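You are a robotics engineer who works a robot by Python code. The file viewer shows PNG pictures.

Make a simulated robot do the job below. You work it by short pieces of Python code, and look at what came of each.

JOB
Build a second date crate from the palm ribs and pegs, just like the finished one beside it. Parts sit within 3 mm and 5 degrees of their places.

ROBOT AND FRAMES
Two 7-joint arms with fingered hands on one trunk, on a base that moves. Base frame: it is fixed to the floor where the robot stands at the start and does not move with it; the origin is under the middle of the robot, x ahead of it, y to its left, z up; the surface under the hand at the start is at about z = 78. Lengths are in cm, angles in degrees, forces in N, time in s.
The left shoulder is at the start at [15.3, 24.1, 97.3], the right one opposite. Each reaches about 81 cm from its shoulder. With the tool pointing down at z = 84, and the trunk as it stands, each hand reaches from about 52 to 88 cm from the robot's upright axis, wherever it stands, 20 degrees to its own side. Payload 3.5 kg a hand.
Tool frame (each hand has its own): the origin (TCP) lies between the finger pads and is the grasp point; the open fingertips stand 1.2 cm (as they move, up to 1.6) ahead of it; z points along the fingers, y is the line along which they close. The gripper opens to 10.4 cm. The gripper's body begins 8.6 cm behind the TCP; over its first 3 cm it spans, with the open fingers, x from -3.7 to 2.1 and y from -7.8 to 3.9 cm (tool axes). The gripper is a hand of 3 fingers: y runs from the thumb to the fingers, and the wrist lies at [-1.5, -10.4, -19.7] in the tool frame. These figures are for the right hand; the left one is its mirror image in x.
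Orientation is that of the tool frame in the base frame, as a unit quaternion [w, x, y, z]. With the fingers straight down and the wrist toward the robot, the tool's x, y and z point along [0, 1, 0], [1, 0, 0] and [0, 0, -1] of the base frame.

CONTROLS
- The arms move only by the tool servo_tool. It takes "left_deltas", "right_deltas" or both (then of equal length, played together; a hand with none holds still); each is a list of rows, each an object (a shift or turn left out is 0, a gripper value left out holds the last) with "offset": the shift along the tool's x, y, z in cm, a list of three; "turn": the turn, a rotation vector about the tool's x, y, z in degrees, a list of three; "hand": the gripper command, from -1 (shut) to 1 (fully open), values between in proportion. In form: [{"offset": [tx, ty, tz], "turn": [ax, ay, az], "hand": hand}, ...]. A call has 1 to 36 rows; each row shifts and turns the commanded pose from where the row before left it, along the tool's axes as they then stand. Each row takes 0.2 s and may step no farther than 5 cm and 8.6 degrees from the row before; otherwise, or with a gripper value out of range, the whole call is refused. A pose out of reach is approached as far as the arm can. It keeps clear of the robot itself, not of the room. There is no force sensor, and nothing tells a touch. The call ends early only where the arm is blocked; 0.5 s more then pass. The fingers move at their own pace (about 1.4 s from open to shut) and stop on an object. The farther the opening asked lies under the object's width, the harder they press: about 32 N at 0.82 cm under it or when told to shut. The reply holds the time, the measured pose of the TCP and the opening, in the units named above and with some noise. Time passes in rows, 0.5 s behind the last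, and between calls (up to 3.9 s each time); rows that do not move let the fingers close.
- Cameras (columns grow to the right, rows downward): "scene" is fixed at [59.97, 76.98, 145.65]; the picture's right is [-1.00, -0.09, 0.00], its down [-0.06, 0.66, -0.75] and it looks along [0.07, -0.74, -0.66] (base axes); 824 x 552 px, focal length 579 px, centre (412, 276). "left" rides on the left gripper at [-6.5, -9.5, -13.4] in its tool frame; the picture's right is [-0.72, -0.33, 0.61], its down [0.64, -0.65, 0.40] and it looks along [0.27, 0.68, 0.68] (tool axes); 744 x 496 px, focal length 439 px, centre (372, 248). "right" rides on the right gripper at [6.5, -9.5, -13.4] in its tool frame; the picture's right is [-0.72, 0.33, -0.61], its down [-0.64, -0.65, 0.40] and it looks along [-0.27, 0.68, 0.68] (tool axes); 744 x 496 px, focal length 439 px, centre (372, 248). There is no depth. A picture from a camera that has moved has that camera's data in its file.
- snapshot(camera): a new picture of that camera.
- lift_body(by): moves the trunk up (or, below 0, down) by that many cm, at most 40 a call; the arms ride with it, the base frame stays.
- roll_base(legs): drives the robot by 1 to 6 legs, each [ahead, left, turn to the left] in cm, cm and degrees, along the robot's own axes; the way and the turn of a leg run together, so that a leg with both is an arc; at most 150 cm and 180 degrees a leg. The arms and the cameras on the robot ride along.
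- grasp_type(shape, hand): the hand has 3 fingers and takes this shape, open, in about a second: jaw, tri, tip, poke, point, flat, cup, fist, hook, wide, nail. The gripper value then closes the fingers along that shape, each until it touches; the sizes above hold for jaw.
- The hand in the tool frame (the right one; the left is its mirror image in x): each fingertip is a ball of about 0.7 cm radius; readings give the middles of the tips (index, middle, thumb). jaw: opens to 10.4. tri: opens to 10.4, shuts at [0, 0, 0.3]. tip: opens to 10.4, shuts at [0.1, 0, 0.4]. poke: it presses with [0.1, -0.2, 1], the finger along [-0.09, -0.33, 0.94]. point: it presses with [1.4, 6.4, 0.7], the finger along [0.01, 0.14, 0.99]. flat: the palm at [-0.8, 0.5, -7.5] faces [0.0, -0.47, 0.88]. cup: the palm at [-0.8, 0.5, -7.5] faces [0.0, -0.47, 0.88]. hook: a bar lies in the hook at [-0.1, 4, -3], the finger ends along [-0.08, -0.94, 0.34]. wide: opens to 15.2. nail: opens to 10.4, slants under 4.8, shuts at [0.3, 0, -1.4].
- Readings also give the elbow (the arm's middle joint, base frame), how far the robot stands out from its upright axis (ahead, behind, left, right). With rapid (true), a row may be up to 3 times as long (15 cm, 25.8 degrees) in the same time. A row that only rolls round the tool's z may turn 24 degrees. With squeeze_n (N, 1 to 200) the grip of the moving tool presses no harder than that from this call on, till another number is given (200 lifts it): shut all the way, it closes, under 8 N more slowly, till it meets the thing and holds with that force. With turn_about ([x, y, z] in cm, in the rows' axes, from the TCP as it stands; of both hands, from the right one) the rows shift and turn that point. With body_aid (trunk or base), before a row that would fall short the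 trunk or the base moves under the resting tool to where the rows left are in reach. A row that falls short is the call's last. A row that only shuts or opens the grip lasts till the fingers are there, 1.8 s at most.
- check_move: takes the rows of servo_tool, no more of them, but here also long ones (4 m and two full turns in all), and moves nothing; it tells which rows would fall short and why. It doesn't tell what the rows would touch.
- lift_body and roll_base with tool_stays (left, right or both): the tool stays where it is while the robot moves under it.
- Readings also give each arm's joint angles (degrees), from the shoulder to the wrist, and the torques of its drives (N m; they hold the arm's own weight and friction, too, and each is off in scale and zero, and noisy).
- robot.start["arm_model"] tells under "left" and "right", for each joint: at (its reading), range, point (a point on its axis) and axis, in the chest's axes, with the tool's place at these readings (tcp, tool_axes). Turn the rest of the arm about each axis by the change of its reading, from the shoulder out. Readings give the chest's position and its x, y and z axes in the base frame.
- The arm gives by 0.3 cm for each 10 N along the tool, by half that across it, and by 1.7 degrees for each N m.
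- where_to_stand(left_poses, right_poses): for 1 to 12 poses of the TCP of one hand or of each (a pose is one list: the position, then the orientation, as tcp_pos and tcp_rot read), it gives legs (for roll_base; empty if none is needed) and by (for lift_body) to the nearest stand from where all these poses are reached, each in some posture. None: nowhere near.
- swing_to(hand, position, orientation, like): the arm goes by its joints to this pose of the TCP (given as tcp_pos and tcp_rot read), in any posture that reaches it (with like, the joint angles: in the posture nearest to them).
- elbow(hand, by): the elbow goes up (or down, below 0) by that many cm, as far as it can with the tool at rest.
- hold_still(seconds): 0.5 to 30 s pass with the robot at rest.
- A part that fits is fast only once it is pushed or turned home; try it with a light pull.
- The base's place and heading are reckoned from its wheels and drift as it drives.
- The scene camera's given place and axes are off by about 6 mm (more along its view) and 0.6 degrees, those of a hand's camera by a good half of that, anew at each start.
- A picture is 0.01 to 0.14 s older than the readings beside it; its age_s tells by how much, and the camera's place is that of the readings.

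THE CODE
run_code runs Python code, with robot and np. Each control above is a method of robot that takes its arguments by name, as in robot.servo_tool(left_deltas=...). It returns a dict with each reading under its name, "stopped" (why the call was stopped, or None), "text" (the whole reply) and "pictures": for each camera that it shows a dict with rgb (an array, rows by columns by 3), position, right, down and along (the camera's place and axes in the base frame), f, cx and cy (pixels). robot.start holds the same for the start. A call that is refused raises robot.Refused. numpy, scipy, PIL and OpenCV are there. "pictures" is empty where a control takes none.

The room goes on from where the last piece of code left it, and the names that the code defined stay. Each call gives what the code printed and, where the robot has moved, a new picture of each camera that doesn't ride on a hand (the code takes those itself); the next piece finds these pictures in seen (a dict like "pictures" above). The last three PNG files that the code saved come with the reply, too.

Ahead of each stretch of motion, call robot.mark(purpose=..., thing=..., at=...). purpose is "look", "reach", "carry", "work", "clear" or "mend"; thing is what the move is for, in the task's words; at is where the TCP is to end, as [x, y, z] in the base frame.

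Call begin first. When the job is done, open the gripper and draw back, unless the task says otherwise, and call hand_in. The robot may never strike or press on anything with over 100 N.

Request:
begin()

```text
The code runs in /workdir/runs/start0.
time_s: 0.0
left_tcp_pos: [45.55, 36.83, 109.38]
left_tcp_rot: [0.0, 0.707, 0.707, 0.0]
left_finger_gap: 10.37
left_shape: jaw
left_fingertips: [[-0.67, 5.8, 0.34], [1.15, 5.92, 0.44], [-0.01, -5.89, 0.16]]
left_joint angles: [149.6, 69.0, -64.6, 104.6, 97.3, -115.2, 37.4]
left_joint torques: [8.64, -5.53, 3.64, -1.5, -0.38, 0.39, 0.02]
left_elbow: [24.96, 51.42, 106.13]
right_tcp_pos: [55.4, -11.86, 107.83]
right_tcp_rot: [0.0, 0.707, 0.707, 0.0]
right_finger_gap: 10.34
right_shape: jaw
right_fingertips: [[0.57, 5.82, 0.36], [-1.03, 5.86, 0.43], [-0.05, -5.94, 0.19]]
right_joint angles: [135.4, 25.5, -59.3, 94.5, 78.7, -115.2, 63.1]
right_joint torques: [8.99, -0.15, 4.99, -1.01, -0.52, 0.44, 0.09]
right_elbow: [40.85, -34.96, 109.93]
trunk travel left (down, up): [-7.5, 67.9]
robot x, y, heading: [0.15, -0.01, -0.2]
stands out: [63.0, 24.0, 58.2, 42.2]
chest position: [13.34, 0.01, 98.05]
chest axes: [[0.9282, 0.0, -0.3722], [0.0, 1.0, 0.0], [0.3722, 0.0, 0.9282]]
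at 0 s; pictures: scene
```

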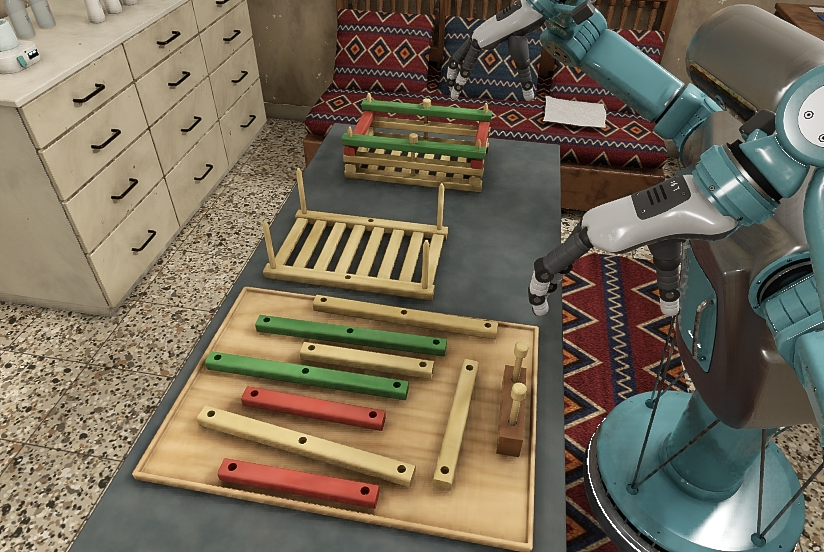

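```python
from PIL import Image
import cv2, json
print(robot.start.keys())
print(json.dumps(robot.start['arm_model']))
P={}
for c in ['scene','left','right']:
    r=robot.snapshot(camera=c)
    p=r['pictures'][c]; P[c]=p
    print(c,{k:v for k,v in p.items() if k!='rgb'})
im=P['scene']['rgb']
Image.fromarray(im[80:320,240:520]).resize((1400,1200),Image.LANCZOS).save('a.png')
Image.fromarray(P['left']['rgb']).save('l.png')
Image.fromarray(P['right']['rgb']).save('r.png')
```

```text
dict_keys(['stopped', 'text', 'time_s', 'left_tcp_pos', 'left_tcp_rot', 'left_finger_gap', 'left_shape', 'left_fingertips', 'left_joint angles', 'left_joint torques', 'left_elbow', 'right_tcp_pos', 'right_tcp_rot', 'right_finger_gap', 'right_shape', 'right_fingertips', 'right_joint angles', 'right_joint torques', 'right_elbow', 'trunk travel left (down, up)', 'robot x, y, heading', 'stands out', 'chest position', 'chest axes', 'pictures', 'arm_model'])
{"left": {"at": [149.61, 68.96, -64.56, 104.61, 97.34, -115.17, 37.36], "range": [[-66.0, 170.0], [-23.0, 147.0], [-147.0, 147.0], [2.0, 144.0], [-164.0, 164.0], [-115.0, 115.0], [-172.0, 172.0]], "point": [[2.0, 17.35, 0.0], [2.0, 24.05, 0.0], [3.64, 32.5, 2.8], [7.64, 51.27, 12.05], [8.26, 48.74, 21.04], [8.41, 38.34, 36.86], [13.12, 38.34, 34.02]], "axis": [[0.0, -1.0, 0.0], [-0.8626, 0.0, 0.506], [-0.1817, -0.9333, -0.3097], [0.9818, -0.1543, -0.111], [-0.0082, 0.5492, -0.8356], [-0.3138, -0.7949, -0.5194], [-0.8558, -0.0001, 0.5172]], "slides": [false, false, false, false, false, false, false], "tcp": [25.45, 36.83, 22.44], "tool_axes": [[0.0, 1.0, 0.0], [0.9281, 0.0, 0.3722], [0.3722, 0.0001, -0.9281]]}, "right": {"at": [135.39, 25.52, -59.33, 94.52, 78.73, -115.16, 63.14], "range": [[-66.0, 170.0], [-23.0, 147.0], [-147.0, 147.0], [2.0,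 144.0], [-164.0, 164.0], [-115.0, 115.0], [-172.0, 172.0]], "point": [[2.0, -17.35, 0.0], [2.0, -24.05, 0.0], [7.73, -27.95, 5.81], [20.82, -34.82, 21.16], [21.25, -28.68, 28.22], [18.36, -13.39, 39.0], [23.07, -13.39, 36.15]], "axis": [[0.0, -1.0, 0.0], [0.7119, 0.0, -0.7023], [0.6337, -0.4308, 0.6425], [-0.7667, -0.4604, 0.4475], [-0.1526, 0.8077, 0.5695], [0.4618, -0.4512, 0.7637], [0.8557, 0.0, -0.5174]], "slides": [false, false, false, false, false, false, false], "tcp": [35.39, -11.88, 24.58], "tool_axes": [[-0.0003, 1.0, -0.0006], [0.9282, 0.0005, 0.372], [0.372, -0.0004, -0.9282]]}}
scene {'position': array([ 59.97,  76.98, 145.65]), 'right': array([-0.9957, -0.0931,  0.    ]), 'down': array([-0.0618,  0.6606, -0.7482]), 'along': array([ 0.0697, -0.7449, -0.6635]), 'f': 578.9, 'cx': 412.0, 'cy': 276.0, 'age_s': 0.101}
left {'position': array([ 35.83,  30.28, 122.94]), 'right': array([-0.3256, -0.7202, -0.6126]), 'down': array([-0.6528,  0.64  , -0.4053]), 'along': array([ 0.6839,  0.2679, -0.6785]), 'f': 438.8, 'cx': 372.0, 'cy': 248.0, 'age_s': 0.047}
right {'position': array([ 45.92,  -5.32, 121.07]), 'right': array([ 0.3266, -0.7192,  0.6134]), 'down': array([-0.6529, -0.6409, -0.4038]), 'along': array([ 0.6835, -0.2686, -0.6788]), 'f': 438.8, 'cx': 372.0, 'cy': 248.0, 'age_s': 0.037}
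at 0 s; pictures: a.png, l.png, r.png
```

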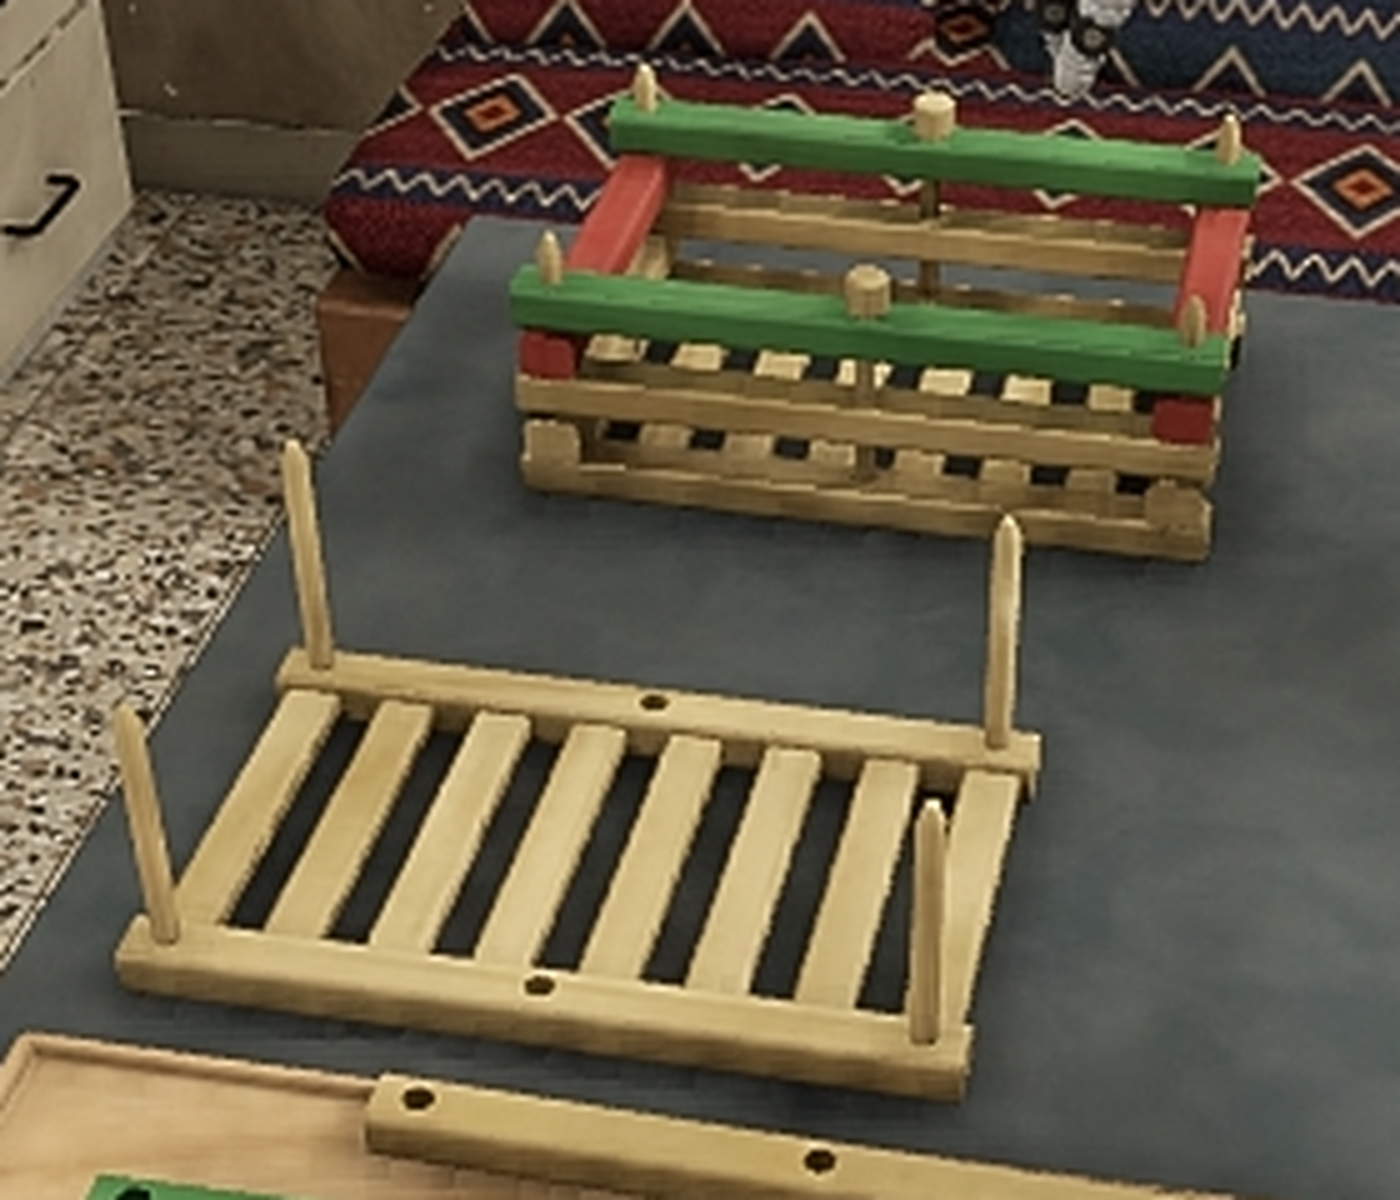

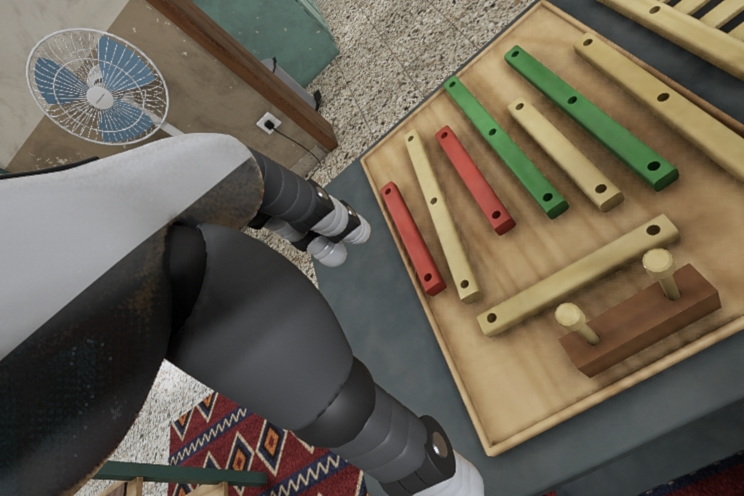

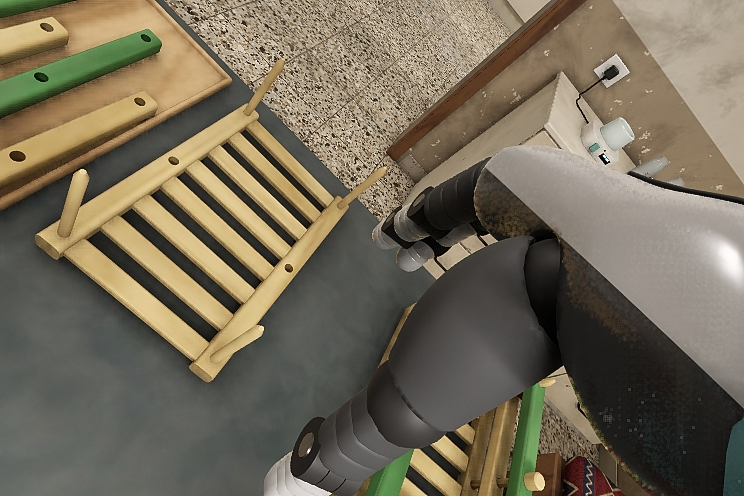

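```python
def crop(im,x0,y0,x1,y1,s,fn,grid=None):
    a=cv2.resize(np.ascontiguousarray(im[y0:y1,x0:x1]),None,fx=s,fy=s,interpolation=cv2.INTER_CUBIC)
    if grid:
        for x in range((x0//grid+1)*grid,x1,grid):
            X=int((x-x0+0.5)*s); cv2.line(a,(X,0),(X,8),(255,255,0),1); cv2.putText(a,str(x),(X-12,20),0,0.4,(255,255,0),1)
        for y in range((y0//grid+1)*grid,y1,grid):
            Y=int((y-y0+0.5)*s); cv2.line(a,(0,Y),(8,Y),(255,255,0),1); cv2.putText(a,str(y),(10,Y+4),0,0.4,(255,255,0),1)
    Image.fromarray(a).save(fn)
ims=[robot.snapshot(camera='scene')['pictures']['scene']['rgb'].astype(float) for i in range(6)]
sc=np.mean(ims,0).astype(np.uint8)
print(np.std(ims,0).mean())
crop(sc,330,85,510,205,8,'a.png',10)
crop(sc,180,280,550,530,4,'b.png',20)
```

```text
0.6611818581405802
at 0 s; pictures: a.png, b.png
```

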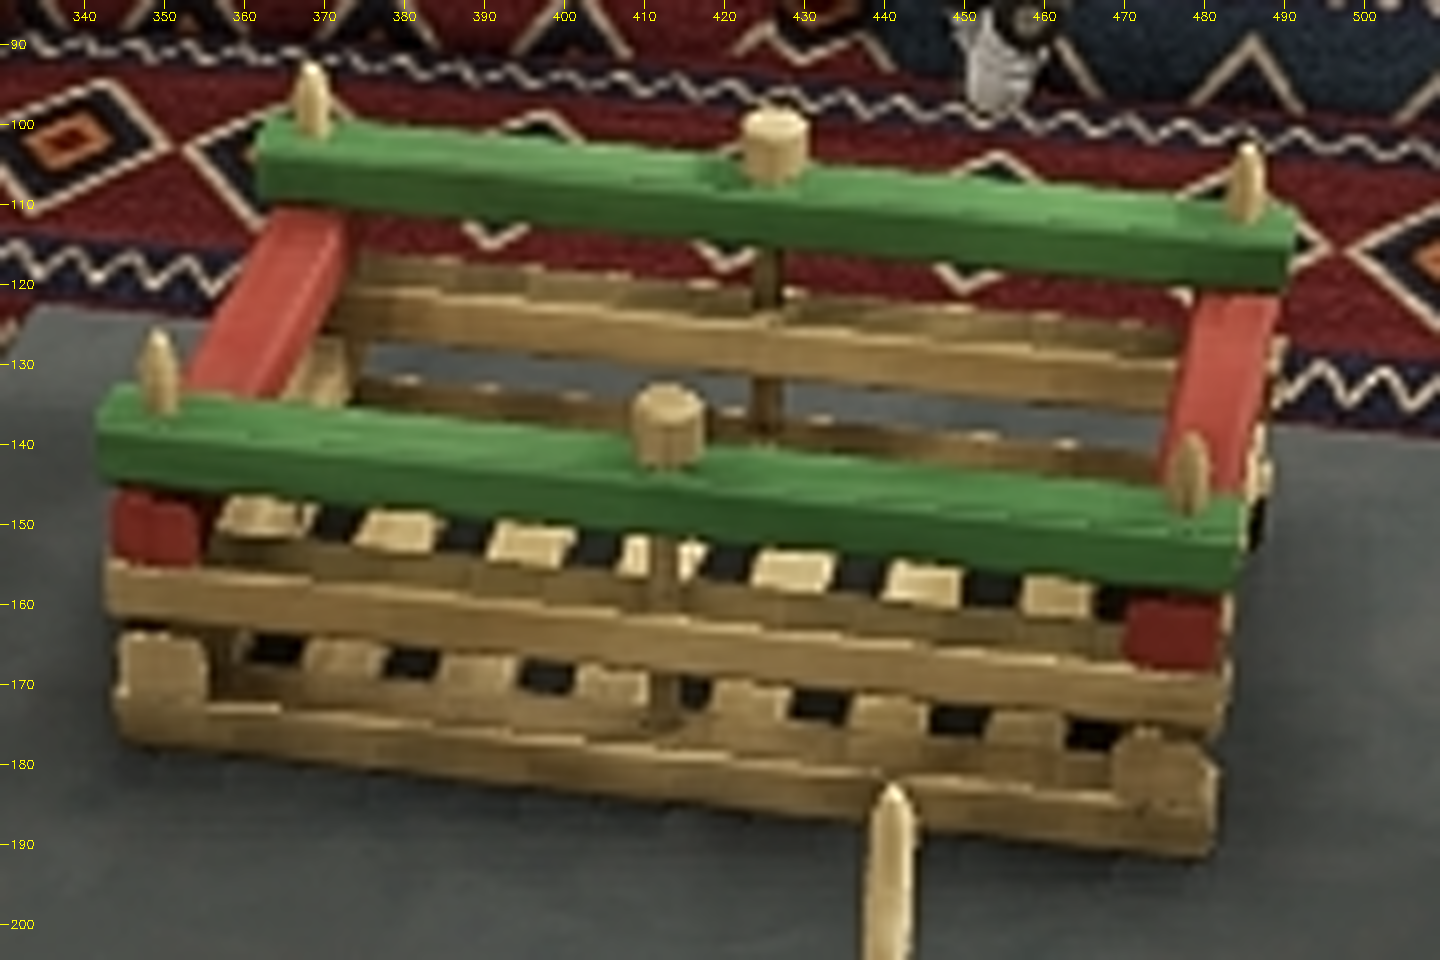

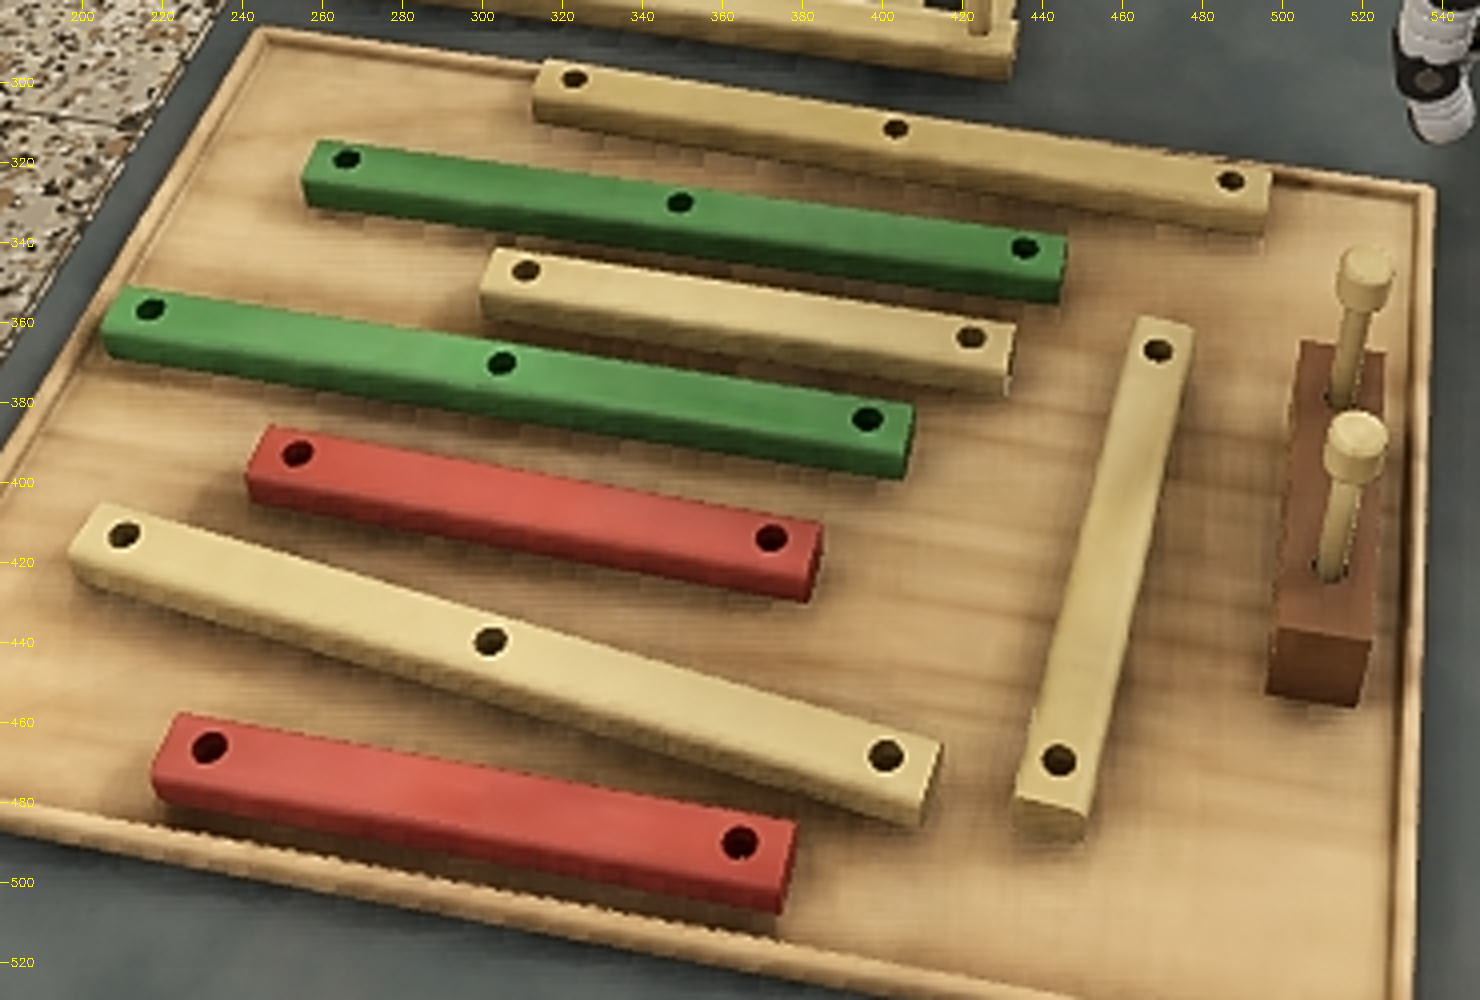

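```python
from scipy.spatial.transform import Rotation as Rot
from scipy import ndimage as ndi
from scipy.optimize import least_squares
np.set_printoptions(precision=3,suppress=True,linewidth=160)
def snap(c,n=4):
    rs=[robot.snapshot(camera=c) for i in range(n)]
    ps=[r['pictures'][c] for r in rs]
    p=dict(ps[-1])
    p['rgb']=np.mean([q['rgb'].astype(float) for q in ps],0).round().astype(np.uint8)
    for k in ['position','right','down','along']:
        p[k]=np.mean([q[k] for q in ps],0)
    p['r']=rs[-1]; p['rs']=rs; p['cam']=c
    return p
S0=snap('scene',6); L0=snap('left',6); R0=snap('right',6)
for r in L0['rs']: print(r['time_s'],r['left_tcp_pos'],r['left_tcp_rot'],r['pictures']['left']['position'],r['pictures']['left']['along'])
print(L0['r']['text'])
crop(L0['rgb'],360,0,744,380,4,'a.png',20)
crop(R0['rgb'],0,0,400,400,4,'b.png',20)
```

```text
Traceback (most recent call last):
  File "code3", line 16, in <module>
    for r in L0['rs']: print(r['time_s'],r['left_tcp_pos'],r['left_tcp_rot'],r['pictures']['left']['position'],r['pictures']['left']['along'])
                             ~^^^^^^^^^^
KeyError: 'time_s'
at 0 s; pictures: none, as the robot has not moved
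```

```python
print(L0['r'].keys()); print(L0['r']['text'])
for r in L0['rs']: print(r['pictures']['left']['position'],r['pictures']['left']['along'])
crop(L0['rgb'],360,0,744,380,4,'a.png',20)
crop(R0['rgb'],0,0,400,400,4,'b.png',20)
```

```text
dict_keys(['stopped', 'text', 'taken', 'pictures'])
taken
[ 35.83  30.28 122.94] [ 0.684  0.268 -0.678]
[ 35.83  30.28 122.94] [ 0.684  0.268 -0.678]
[ 35.83  30.28 122.94] [ 0.684  0.268 -0.678]
[ 35.83  30.28 122.94] [ 0.684  0.268 -0.678]
[ 35.83  30.28 122.94] [ 0.684  0.268 -0.678]
[ 35.83  30.28 122.94] [ 0.684  0.268 -0.678]
at 0 s; pictures: a.png, b.png
```

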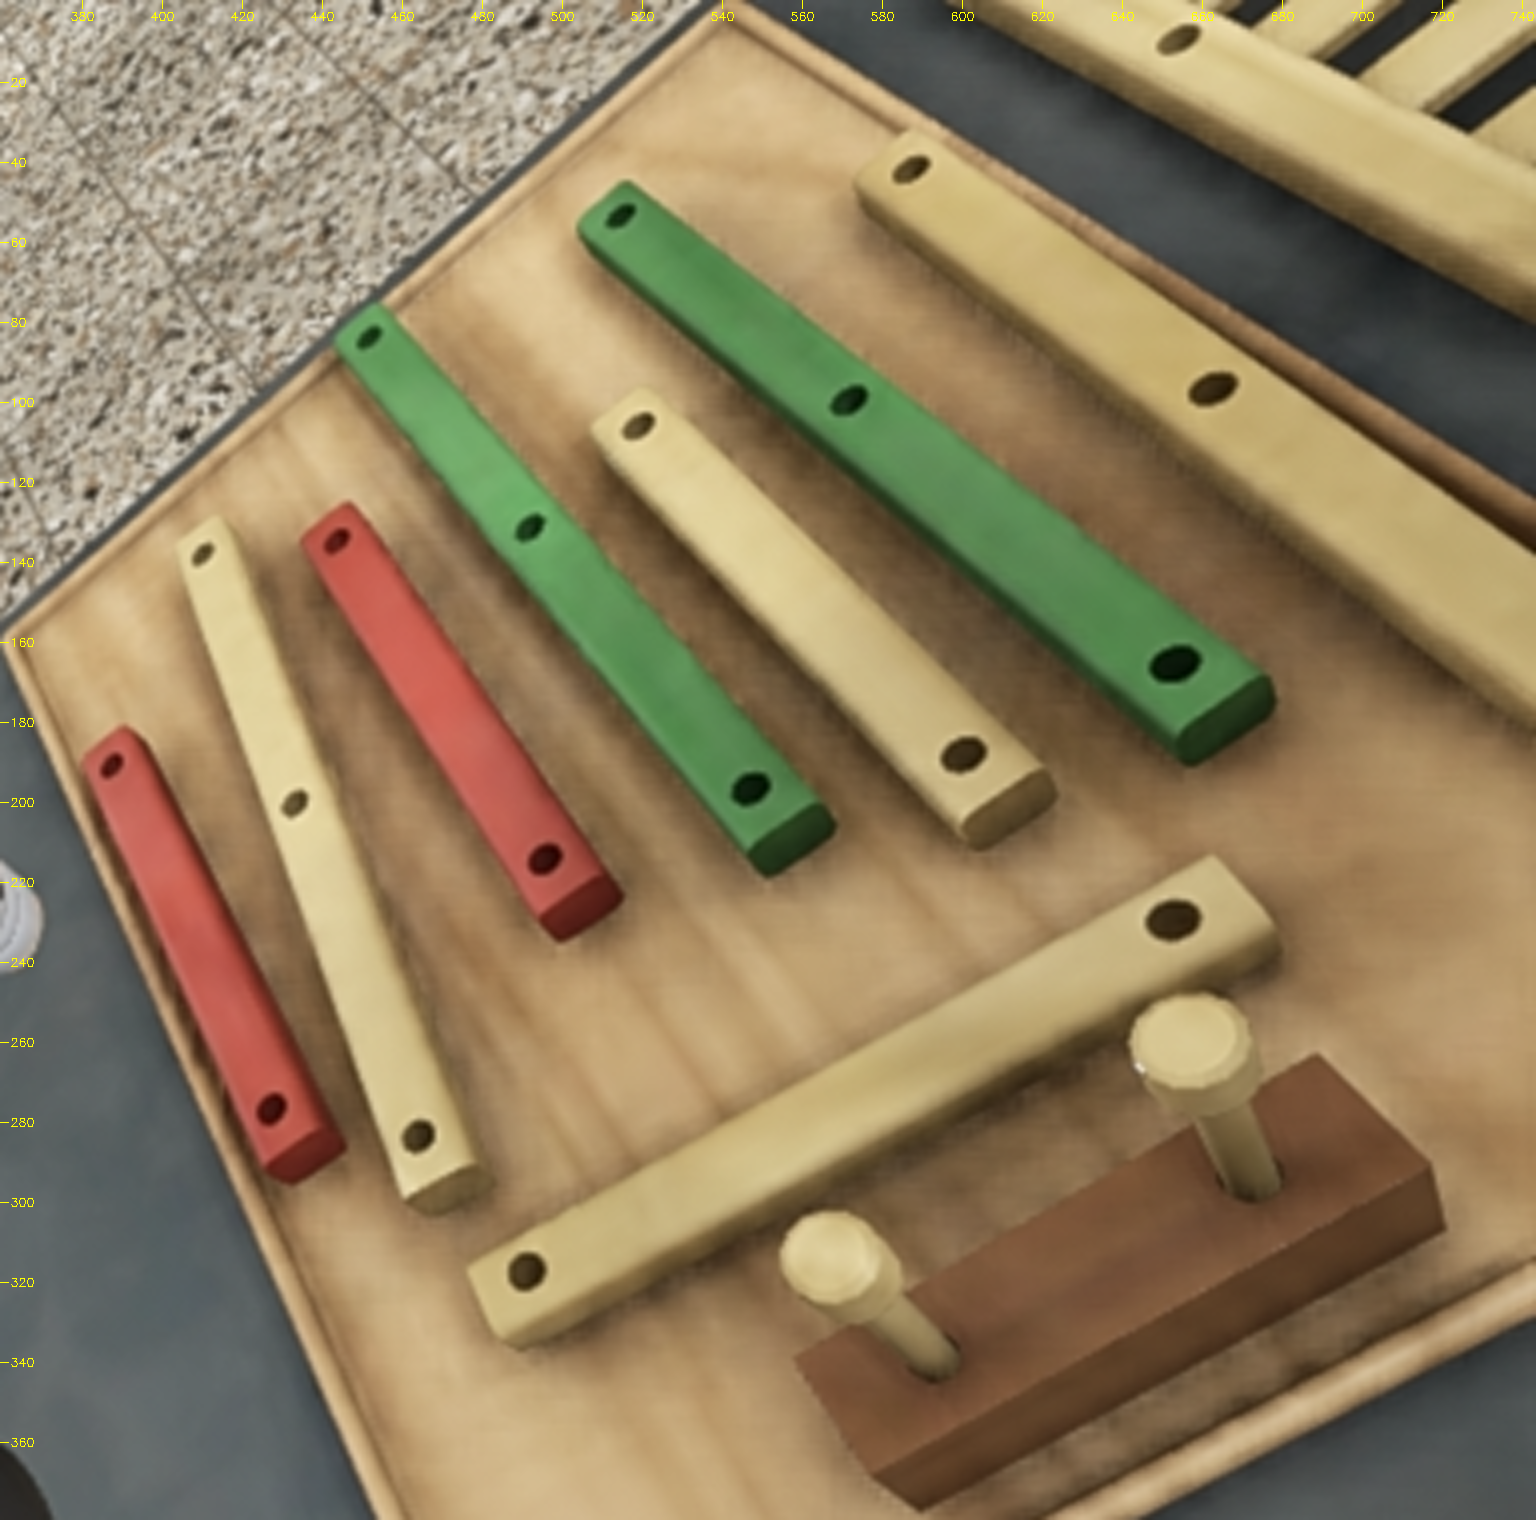

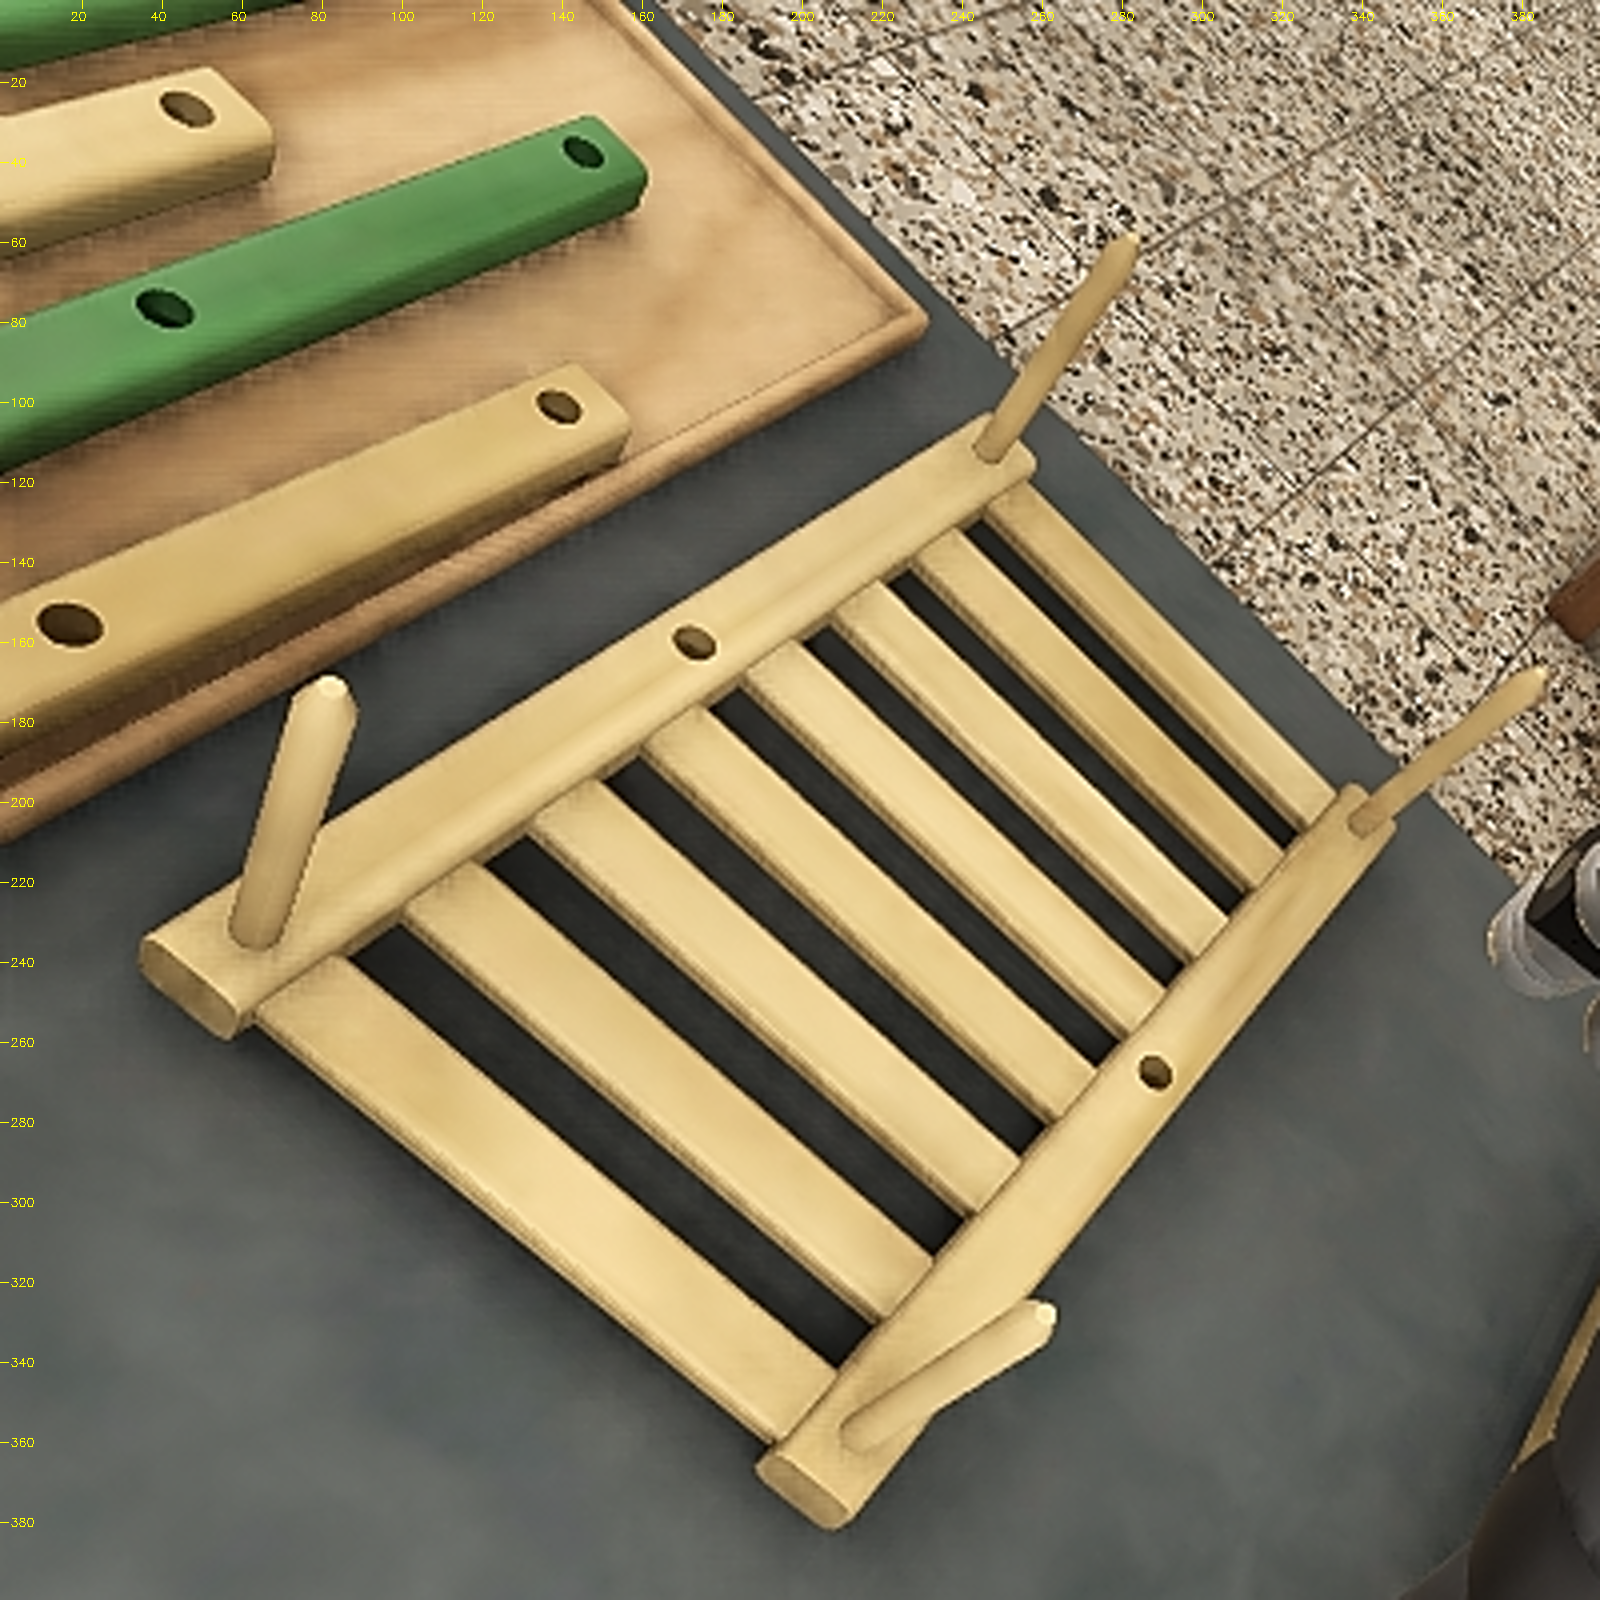

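```python
def hole(im,u,v,rad=10,full=False):
    # subpixel centre of dark blob near index coords (u,v); returns continuous coords (idx+0.5)
    s=8
    x0=int(round(u))-rad; y0=int(round(v))-rad
    pad=np.pad(im,((40,40),(40,40),(0,0)),mode='edge')
    a=pad[y0+40:y0+40+2*rad+1,x0+40:x0+40+2*rad+1].astype(np.float32).max(2)
    A=cv2.resize(a,None,fx=s,fy=s,interpolation=cv2.INTER_CUBIC)
    c=(rad+0.5)*s
    yy,xx=np.mgrid[:A.shape[0],:A.shape[1]]
    d=np.hypot(xx-c,yy-c)/s
    lo=np.median(A[d<1.5])
    hi=np.percentile(A[d<rad*0.8],80)
    for it in range(3):
        m=A<(lo+hi)/2
        lab,n=ndi.label(m)
        k=lab[int(c),int(c)]
        if k==0: return None
        m=ndi.binary_fill_holes(lab==k)
        dist=ndi.distance_transform_edt(~m)/s
        hi=np.median(A[(dist>1)&(dist<2)])
        lo=np.percentile(A[m],60)
    cy,cx=ndi.center_of_mass(m)
    cov=np.cov(np.array([xx[m],yy[m]]))/s/s
    ax=4*np.sqrt(np.linalg.eigvalsh(cov))
    out=np.array([x0+(cx+0.5)/s,y0+(cy+0.5)/s])
    return (out,ax) if full else out
sg={'PL1a':(323,299),'PL1m':(403,311),'PL1b':(487,324),'G1a':(266,319),'G1m':(349,330),'G1b':(435,341),'PS1a':(311,347),'PS1b':(422,364),
'G2a':(217,357),'G2m':(305,370),'G2b':(396,384),'R1a':(254,393),'R1b':(372,414),'PL2a':(210,413),'PL2m':(302,440),'PL2b':(401,468),'R2a':(232,466),'R2b':(364,490),'PS2a':(469,367),'PS2b':(444,469),'HL':(347.5,277),'HR':(370.5,220)}
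lg={'PL1a':(587,41.5),'PL1m':(662.5,96.5),'G1a':(514.5,53),'G1m':(571.5,99.5),'G1b':(653,165),'PS1a':(519,106),'PS1b':(600,188),'G2a':(452,83.5),'G2m':(492,131),'G2b':(547,196.5),'R1a':(443.5,134.5),'R1b':(495.5,214),'PL2a':(410,138),'PL2m':(433,200),'PL2b':(464,283),'R2a':(387.5,191),'R2b':(427.5,277),'PS2a':(652.5,229),'PS2b':(491,317),'HL':(654,9.5)}
rg={'PS1a':(46.5,26.5),'G1a':(145.5,37.5),'G1m':(41,76.5),'PL1a':(139.5,101),'PL1m':(17,155.5),'HL':(173,160),'HR':(288.5,267.5)}
obs0={}
for nm,p,g,rad in [('S',S0,sg,7),('L',L0,lg,11),('R',R0,rg,13)]:
    obs0[nm]={}
    for k,(u,v) in g.items():
        h=hole(p['rgb'],u,v,rad,True)
        obs0[nm][k]=h[0]; print(nm,k,h[0],h[1])
def tiles(im,pts,rad,s,fn,marks=None,cols=4):
    pad=np.pad(im,((60,60),(60,60),(0,0)),mode='edge'); T=[]
    for i,(u,v) in enumerate(pts):
        x0=int(round(u))-rad;y0=int(round(v))-rad
        a=cv2.resize(np.ascontiguousarray(pad[y0+60:y0+60+2*rad,x0+60:x0+60+2*rad]),None,fx=s,fy=s,interpolation=cv2.INTER_CUBIC)
        X=int(round((u-x0)*s));Y=int(round((v-y0)*s))
        cv2.drawMarker(a,(X,Y),(255,0,0),cv2.MARKER_CROSS,14,1)
        if marks is not None:
            for m in marks:
                cv2.circle(a,(int(round((m[0]-x0)*s)),int(round((m[1]-y0)*s))),1,(0,255,255),-1)
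        cv2.putText(a,'%.1f,%.1f'%(u,v),(4,14),0,0.45,(0,255,255),1); T.append(a)
    while len(T)%cols: T.append(np.zeros_like(T[0]))
    Image.fromarray(np.vstack([np.hstack(T[i:i+cols]) for i in range(0,len(T),cols)])).save(fn)
tiles(S0['rgb'],[(264.5,221.8),(426.6,240.8),(298.5,168.8),(441.7,183.5),(273.5,267),(425.2,287),(304.5,212),(439.5,228)],10,16,'a.png')
tiles(R0['rgb'],[(283.3,60),(83,172),(385.3,168),(261.8,328.5),(246.5,113),(64,232.5),(339.5,205.5),(214.5,358.5)],14,12,'b.png')
```

```text
S PL1a [323.663 299.838] [4.352 6.355]
S PL1m [404.013 312.217] [4.593 6.297]
S PL1b [487.839 325.259] [4.76  6.808]
S G1a [266.772 319.867] [4.659 6.855]
S G1m [350.094 330.75 ] [4.927 6.685]
S G1b [436.218 342.082] [5.154 6.962]
S PS1a [311.607 347.749] [5.167 7.128]
S PS1b [422.851 364.418] [5.468 7.444]
S G2a [217.719 357.434] [5.061 7.557]
S G2m [305.471 370.937] [5.621 7.327]
S G2b [396.961 384.812] [5.984 7.669]
S R1a [254.456 393.512] [6.109 8.113]
S R1b [372.918 414.564] [6.687 7.959]
S PL2a [211.091 413.823] [5.992 8.257]
S PL2m [302.68 440.41] [6.873 8.372]
S PL2b [401.544 469.042] [7.919 8.59 ]
S R2a [232.421 466.948] [7.256 9.411]
S R2b [365.036 490.765] [8.149 9.081]
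S PS2a [469.595 367.732] [5.654 7.366]
S PS2b [444.816 470.177] [7.801 8.624]
S HL [347.928 277.235] [3.824 6.141]
S HR [370.847 220.531] [3.239 5.485]
L PL1a [587.877  42.427] [ 5.645 10.386]
L PL1m [663.327  97.272] [ 7.75  12.827]
L G1a [515.358  53.986] [4.713 8.65 ]
L G1m [572.47  100.206] [ 6.47  10.336]
L G1b [653.876 166.075] [ 8.853 13.161]
L PS1a [519.782 106.605] [5.55  9.193]
L PS1b [601.044 188.745] [ 8.527 11.89 ]
L G2a [452.4    84.465] [4.348 7.711]
L G2m [492.56  132.054] [5.522 8.697]
L G2b [547.796 197.22 ] [ 7.669 10.344]
L R1a [444.308 135.262] [4.937 7.977]
L R1b [496.436 214.795] [7.153 9.367]
L PL2a [410.737 138.587] [4.096 7.178]
L PL2m [433.853 200.932] [5.435 7.975]
L PL2b [464.732 284.129] [7.633 9.05 ]
L R2a [388.012 191.459] [4.689 7.284]
L R2b [427.956 277.389] [6.788 8.802]
L PS2a [653.432 230.122] [10.191 13.903]
L PS2b [491.789 317.923] [ 9.171 10.156]
L HL [654.876   9.924] [ 6.095 11.914]
R PS1a [46.769 27.349] [ 7.665 14.618]
R G1a [145.82   38.242] [ 6.287 11.464]
R G1m [41.268 77.272] [ 8.808 15.185]
R PL1a [139.816 101.788] [ 7.507 12.068]
R PL1m [ 17.518 156.287] [10.623 16.711]
R HL [173.633 160.887] [ 7.936 11.545]
R HR [288.87  268.307] [7.565 9.577]
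at 0 s; pictures: a.png, b.png
```

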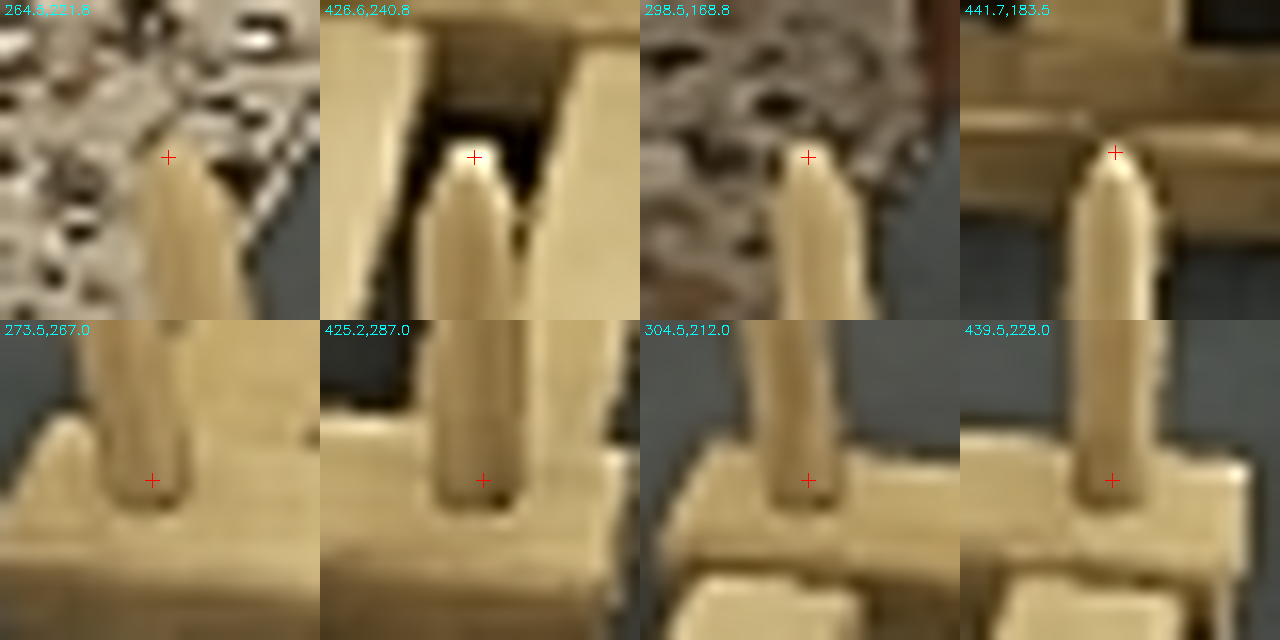

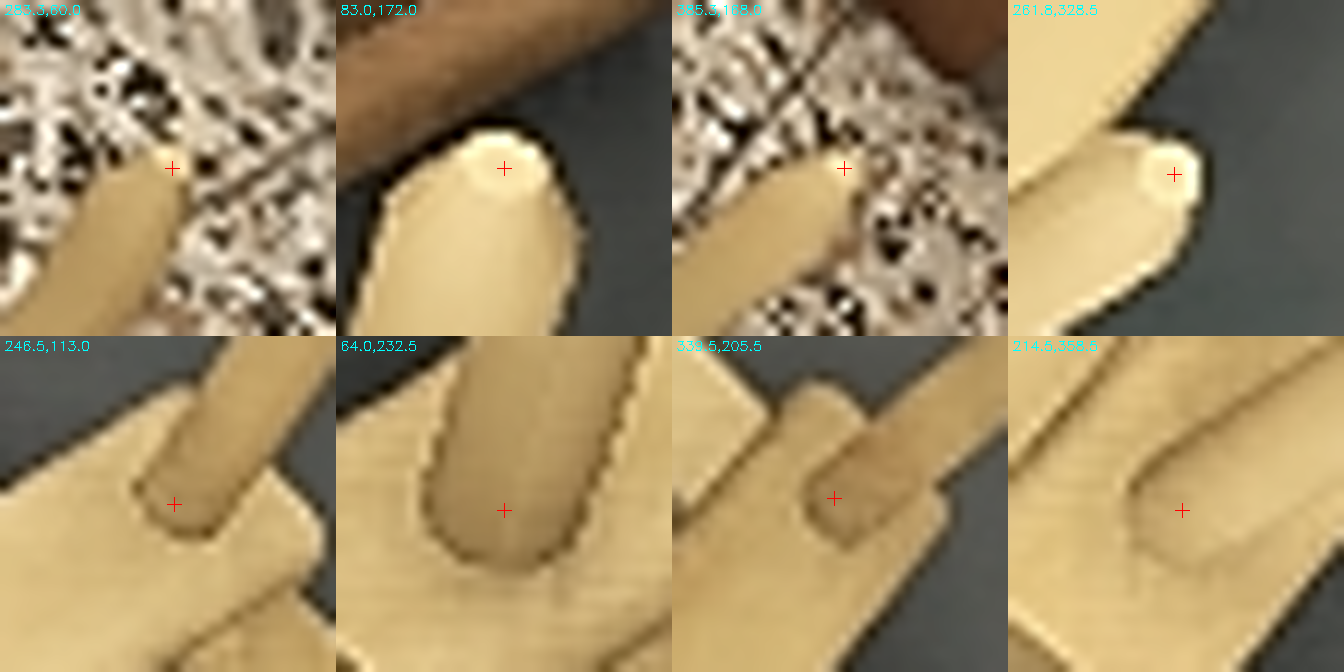

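```python
obs0['S'].update({'TLF':(264.4,221.3),'TLN':(426.6,240.8),'TRF':(298.4,168.6),'TRN':(441.7,184.0),'BLF':(273.1,267.0),'BLN':(425.0,287.0),'BRF':(304.4,212.2),'BRN':(439.3,228.2)})
obs0['R'].update({'TLF':(283.2,59.6),'TLN':(82.9,171.9),'TRF':(385.3,167.7),'TRN':(261.5,328.6),'BLF':(246.9,112.6),'BLN':(63.9,232.0),'BRF':(340.3,206.2),'BRN':(215.0,358.4)})
def camRT(p):
    R=np.array([p['right'],p['down'],p['along']],float).T
    U,_,Vt=np.linalg.svd(R); return U@Vt,np.array(p['position'],float)
def corr(p,e):
    R,t=camRT(p)
    return R@Rot.from_rotvec(np.radians(e[3:6])).as_matrix(), t+R@e[:3]
def proj(p,X,e=np.zeros(6)):
    R,t=corr(p,e); Y=(np.array(X,float)-t)@R
    return np.stack([p['cx']+p['f']*Y[...,0]/Y[...,2],p['cy']+p['f']*Y[...,1]/Y[...,2]],-1)
def ray(p,uv,e=np.zeros(6)):
    R,t=corr(p,e); d=R@np.array([(uv[0]-p['cx'])/p['f'],(uv[1]-p['cy'])/p['f'],1]); return t,d/np.linalg.norm(d)
def onz(p,uv,z,e=np.zeros(6)):
    t,d=ray(p,uv,e); return t+d*(z-t[2])/d[2]
def tri(rays):
    A=np.zeros((3,3));b=np.zeros(3)
    for t,d in rays:
        M=np.eye(3)-np.outer(d,d);A+=M;b+=M@t
    return np.linalg.solve(A,b)
ribs=['PL1','G1','PS1','G2','R1','PL2','R2','PS2']; longs=['PL1','G1','G2','PL2']
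V0={}
for r in ribs:
    a=onz(S0,obs0['S'][r+'a'],80.3);b=onz(S0,obs0['S'][r+'b'],80.3)
    V0[r]=np.array([*(a+b)[:2]/2,np.degrees(np.arctan2(*(a-b)[1::-1]))])
a=onz(S0,obs0['S']['HL'],80);b=onz(S0,obs0['S']['HR'],80)
V0['base']=np.array([*(a+b)[:2]/2,0.]); V0['dim']=np.array([26,16,80.3,79.8,88.5])
for k in 'SLR': V0['e'+k]=np.zeros(6)
def pack(V): return np.concatenate([V[k] for k in V])
def unpack(x,V):
    o={};i=0
    for k in V: o[k]=x[i:i+len(V[k])]; i+=len(V[k])
    return o
def dirv(a): return np.array([np.cos(np.radians(a)),np.sin(np.radians(a)),0])
def points(V):
    Lh,Sh,zr,zb,zt=V['dim']; X={}
    for r in ribs:
        c=np.array([V[r][0],V[r][1],zr]); d=dirv(V[r][2])*(Lh if r in longs else Sh)/2
        X[r+'a']=c+d;X[r+'b']=c-d;X[r+'m']=c
    X.update(basepts(V['base'],V['dim']))
    return X
def basepts(B,dim):
    Lh,Sh,zr,zb,zt=dim; X={}
    c=np.array([B[0],B[1],0]);u=dirv(B[2]);v=dirv(B[2]+90)
    for s,sy in (('L',1),('R',-1)):
        X['H'+s]=c+v*sy*Sh/2+[0,0,zb]
        for f,sx in (('F',1),('N',-1)):
            X['T'+s+f]=c+v*sy*Sh/2+u*sx*Lh/2+[0,0,zt]
            X['B'+s+f]=c+v*sy*Sh/2+u*sx*Lh/2+[0,0,zb]
    return X
views=[('S',S0,obs0['S']),('L',L0,obs0['L']),('R',R0,obs0['R'])]
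def res(x,verbose=False):
    V=unpack(x,V0);X=points(V);o=[]
    for c,p,ob in views:
        for k,uv in ob.items():
            w=0.4 if k[0] in 'TB' else 0.2
            d=proj(p,X[k],V['e'+c])-uv; o+=list(d/w)
            if verbose: print(c,k,d)
    o+=list(V['eS']/[.4,.4,.7,.4,.4,.4])+list(V['eL']/[.22,.22,.4,.25,.25,.25])+list(V['eR']/[.22,.22,.4,.25,.25,.25])
    return np.array(o)
f=least_squares(res,pack(V0)); V=unpack(f.x,V0); sd=unpack(np.sqrt(np.diag(np.linalg.inv(f.jac.T@f.jac))),V0)
res(f.x,True)
for k in V: print(k,V[k],sd[k])
```

```text
S PL1a [-0.034 -0.121]
S PL1m [-0.018 -0.024]
S PL1b [ 0.008 -0.05 ]
S G1a [-0.027  0.014]
S G1m [-0.082  0.026]
S G1b [ 0.03  -0.024]
S PS1a [-0.07  -0.004]
S PS1b [ 0.042 -0.033]
S G2a [0.011 0.003]
S G2m [ 0.038 -0.073]
S G2b [0.008 0.041]
S R1a [ 0.043 -0.045]
S R1b [-0.024 -0.007]
S PL2a [0.022 0.06 ]
S PL2m [-0.049 -0.001]
S PL2b [0.002 0.035]
S R2a [-0.005 -0.007]
S R2b [0.028 0.054]
S PS2a [ 0.014 -0.031]
S PS2b [0.017 0.016]
S HL [-0.04  -0.128]
S HR [-0.021 -0.084]
S TLF [ 0.246 -0.003]
S TLN [-0.142  0.079]
S TRF [-0.079  0.011]
S TRN [0.052 0.077]
S BLF [0.44  0.328]
S BLN [-0.136  0.23 ]
S BRF [-0.096  0.404]
S BRN [0.133 0.334]
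L PL1a [-0.02   0.027]
L PL1m [0.038 0.019]
L G1a [0.009 0.015]
L G1m [0.01  0.034]
L G1b [-0.005  0.059]
L PS1a [ 0.011 -0.002]
L PS1b [0.007 0.046]
L G2a [-0.041  0.041]
L G2m [ 0.026 -0.029]
L G2b [-0.04  -0.026]
L R1a [-0.051  0.02 ]
L R1b [-0.    -0.001]
L PL2a [ 0.031 -0.017]
L PL2m [0.052 0.024]
L PL2b [ 0.01  -0.033]
L R2a [-0.037 -0.037]
L R2b [ 0.039 -0.022]
L PS2a [-0.015  0.006]
L PS2b [ 0.001 -0.021]
L HL [-0.026 -0.105]
R PS1a [ 0.014 -0.01 ]
R G1a [-0.015 -0.009]
R G1m [0.046 0.072]
R PL1a [ 0.047 -0.032]
R PL1m [-0.058 -0.024]
R HL [ 0.05  -0.149]
R HR [ 0.085 -0.142]
R TLF [ 0.154 -0.232]
R TLN [-0.101  0.024]
R TRF [0.123 0.339]
R TRN [0.048 0.025]
R BLF [-0.058  0.421]
R BLN [-0.139  0.433]
R BRF [-0.647  0.166]
R BRN [-0.022 -0.059]
PL1 [66.8   11.398 -6.166] [0.257 0.174 0.164]
G1 [74.66  16.345 -3.855] [0.29  0.178 0.157]
PS1 [71.329 21.116 -4.843] [0.273 0.176 0.169]
G2 [79.629 24.84  -4.704] [0.312 0.191 0.162]
R1 [77.287 30.386 -5.842] [0.3   0.2   0.177]
PL2 [ 77.301  36.146 -11.659] [0.3   0.218 0.161]
R2 [76.618 41.471 -4.818] [0.297 0.239 0.174]
PS2 [ 57.413  30.093 -99.123] [0.218 0.18  0.168]
base [76.69  -5.078 -4.811] [0.313 0.226 0.155]
dim [26.912 16.945 80.538 79.964 89.888] [0.173 0.108 0.338 0.343 0.294]
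eS [ 0.184 -0.392 -0.22   0.277  0.213 -0.634] [0.275 0.236 0.419 0.074 0.125 0.108]
eL [ 0.044  0.15   0.559  0.048 -0.002  0.006] [0.169 0.171 0.226 0.108 0.101 0.109]
eR [ 0.107 -0.043 -0.081  0.031  0.003  0.193] [0.187 0.18  0.246 0.111 0.095 0.109]
at 0 s; pictures: none, as the robot has not moved
```

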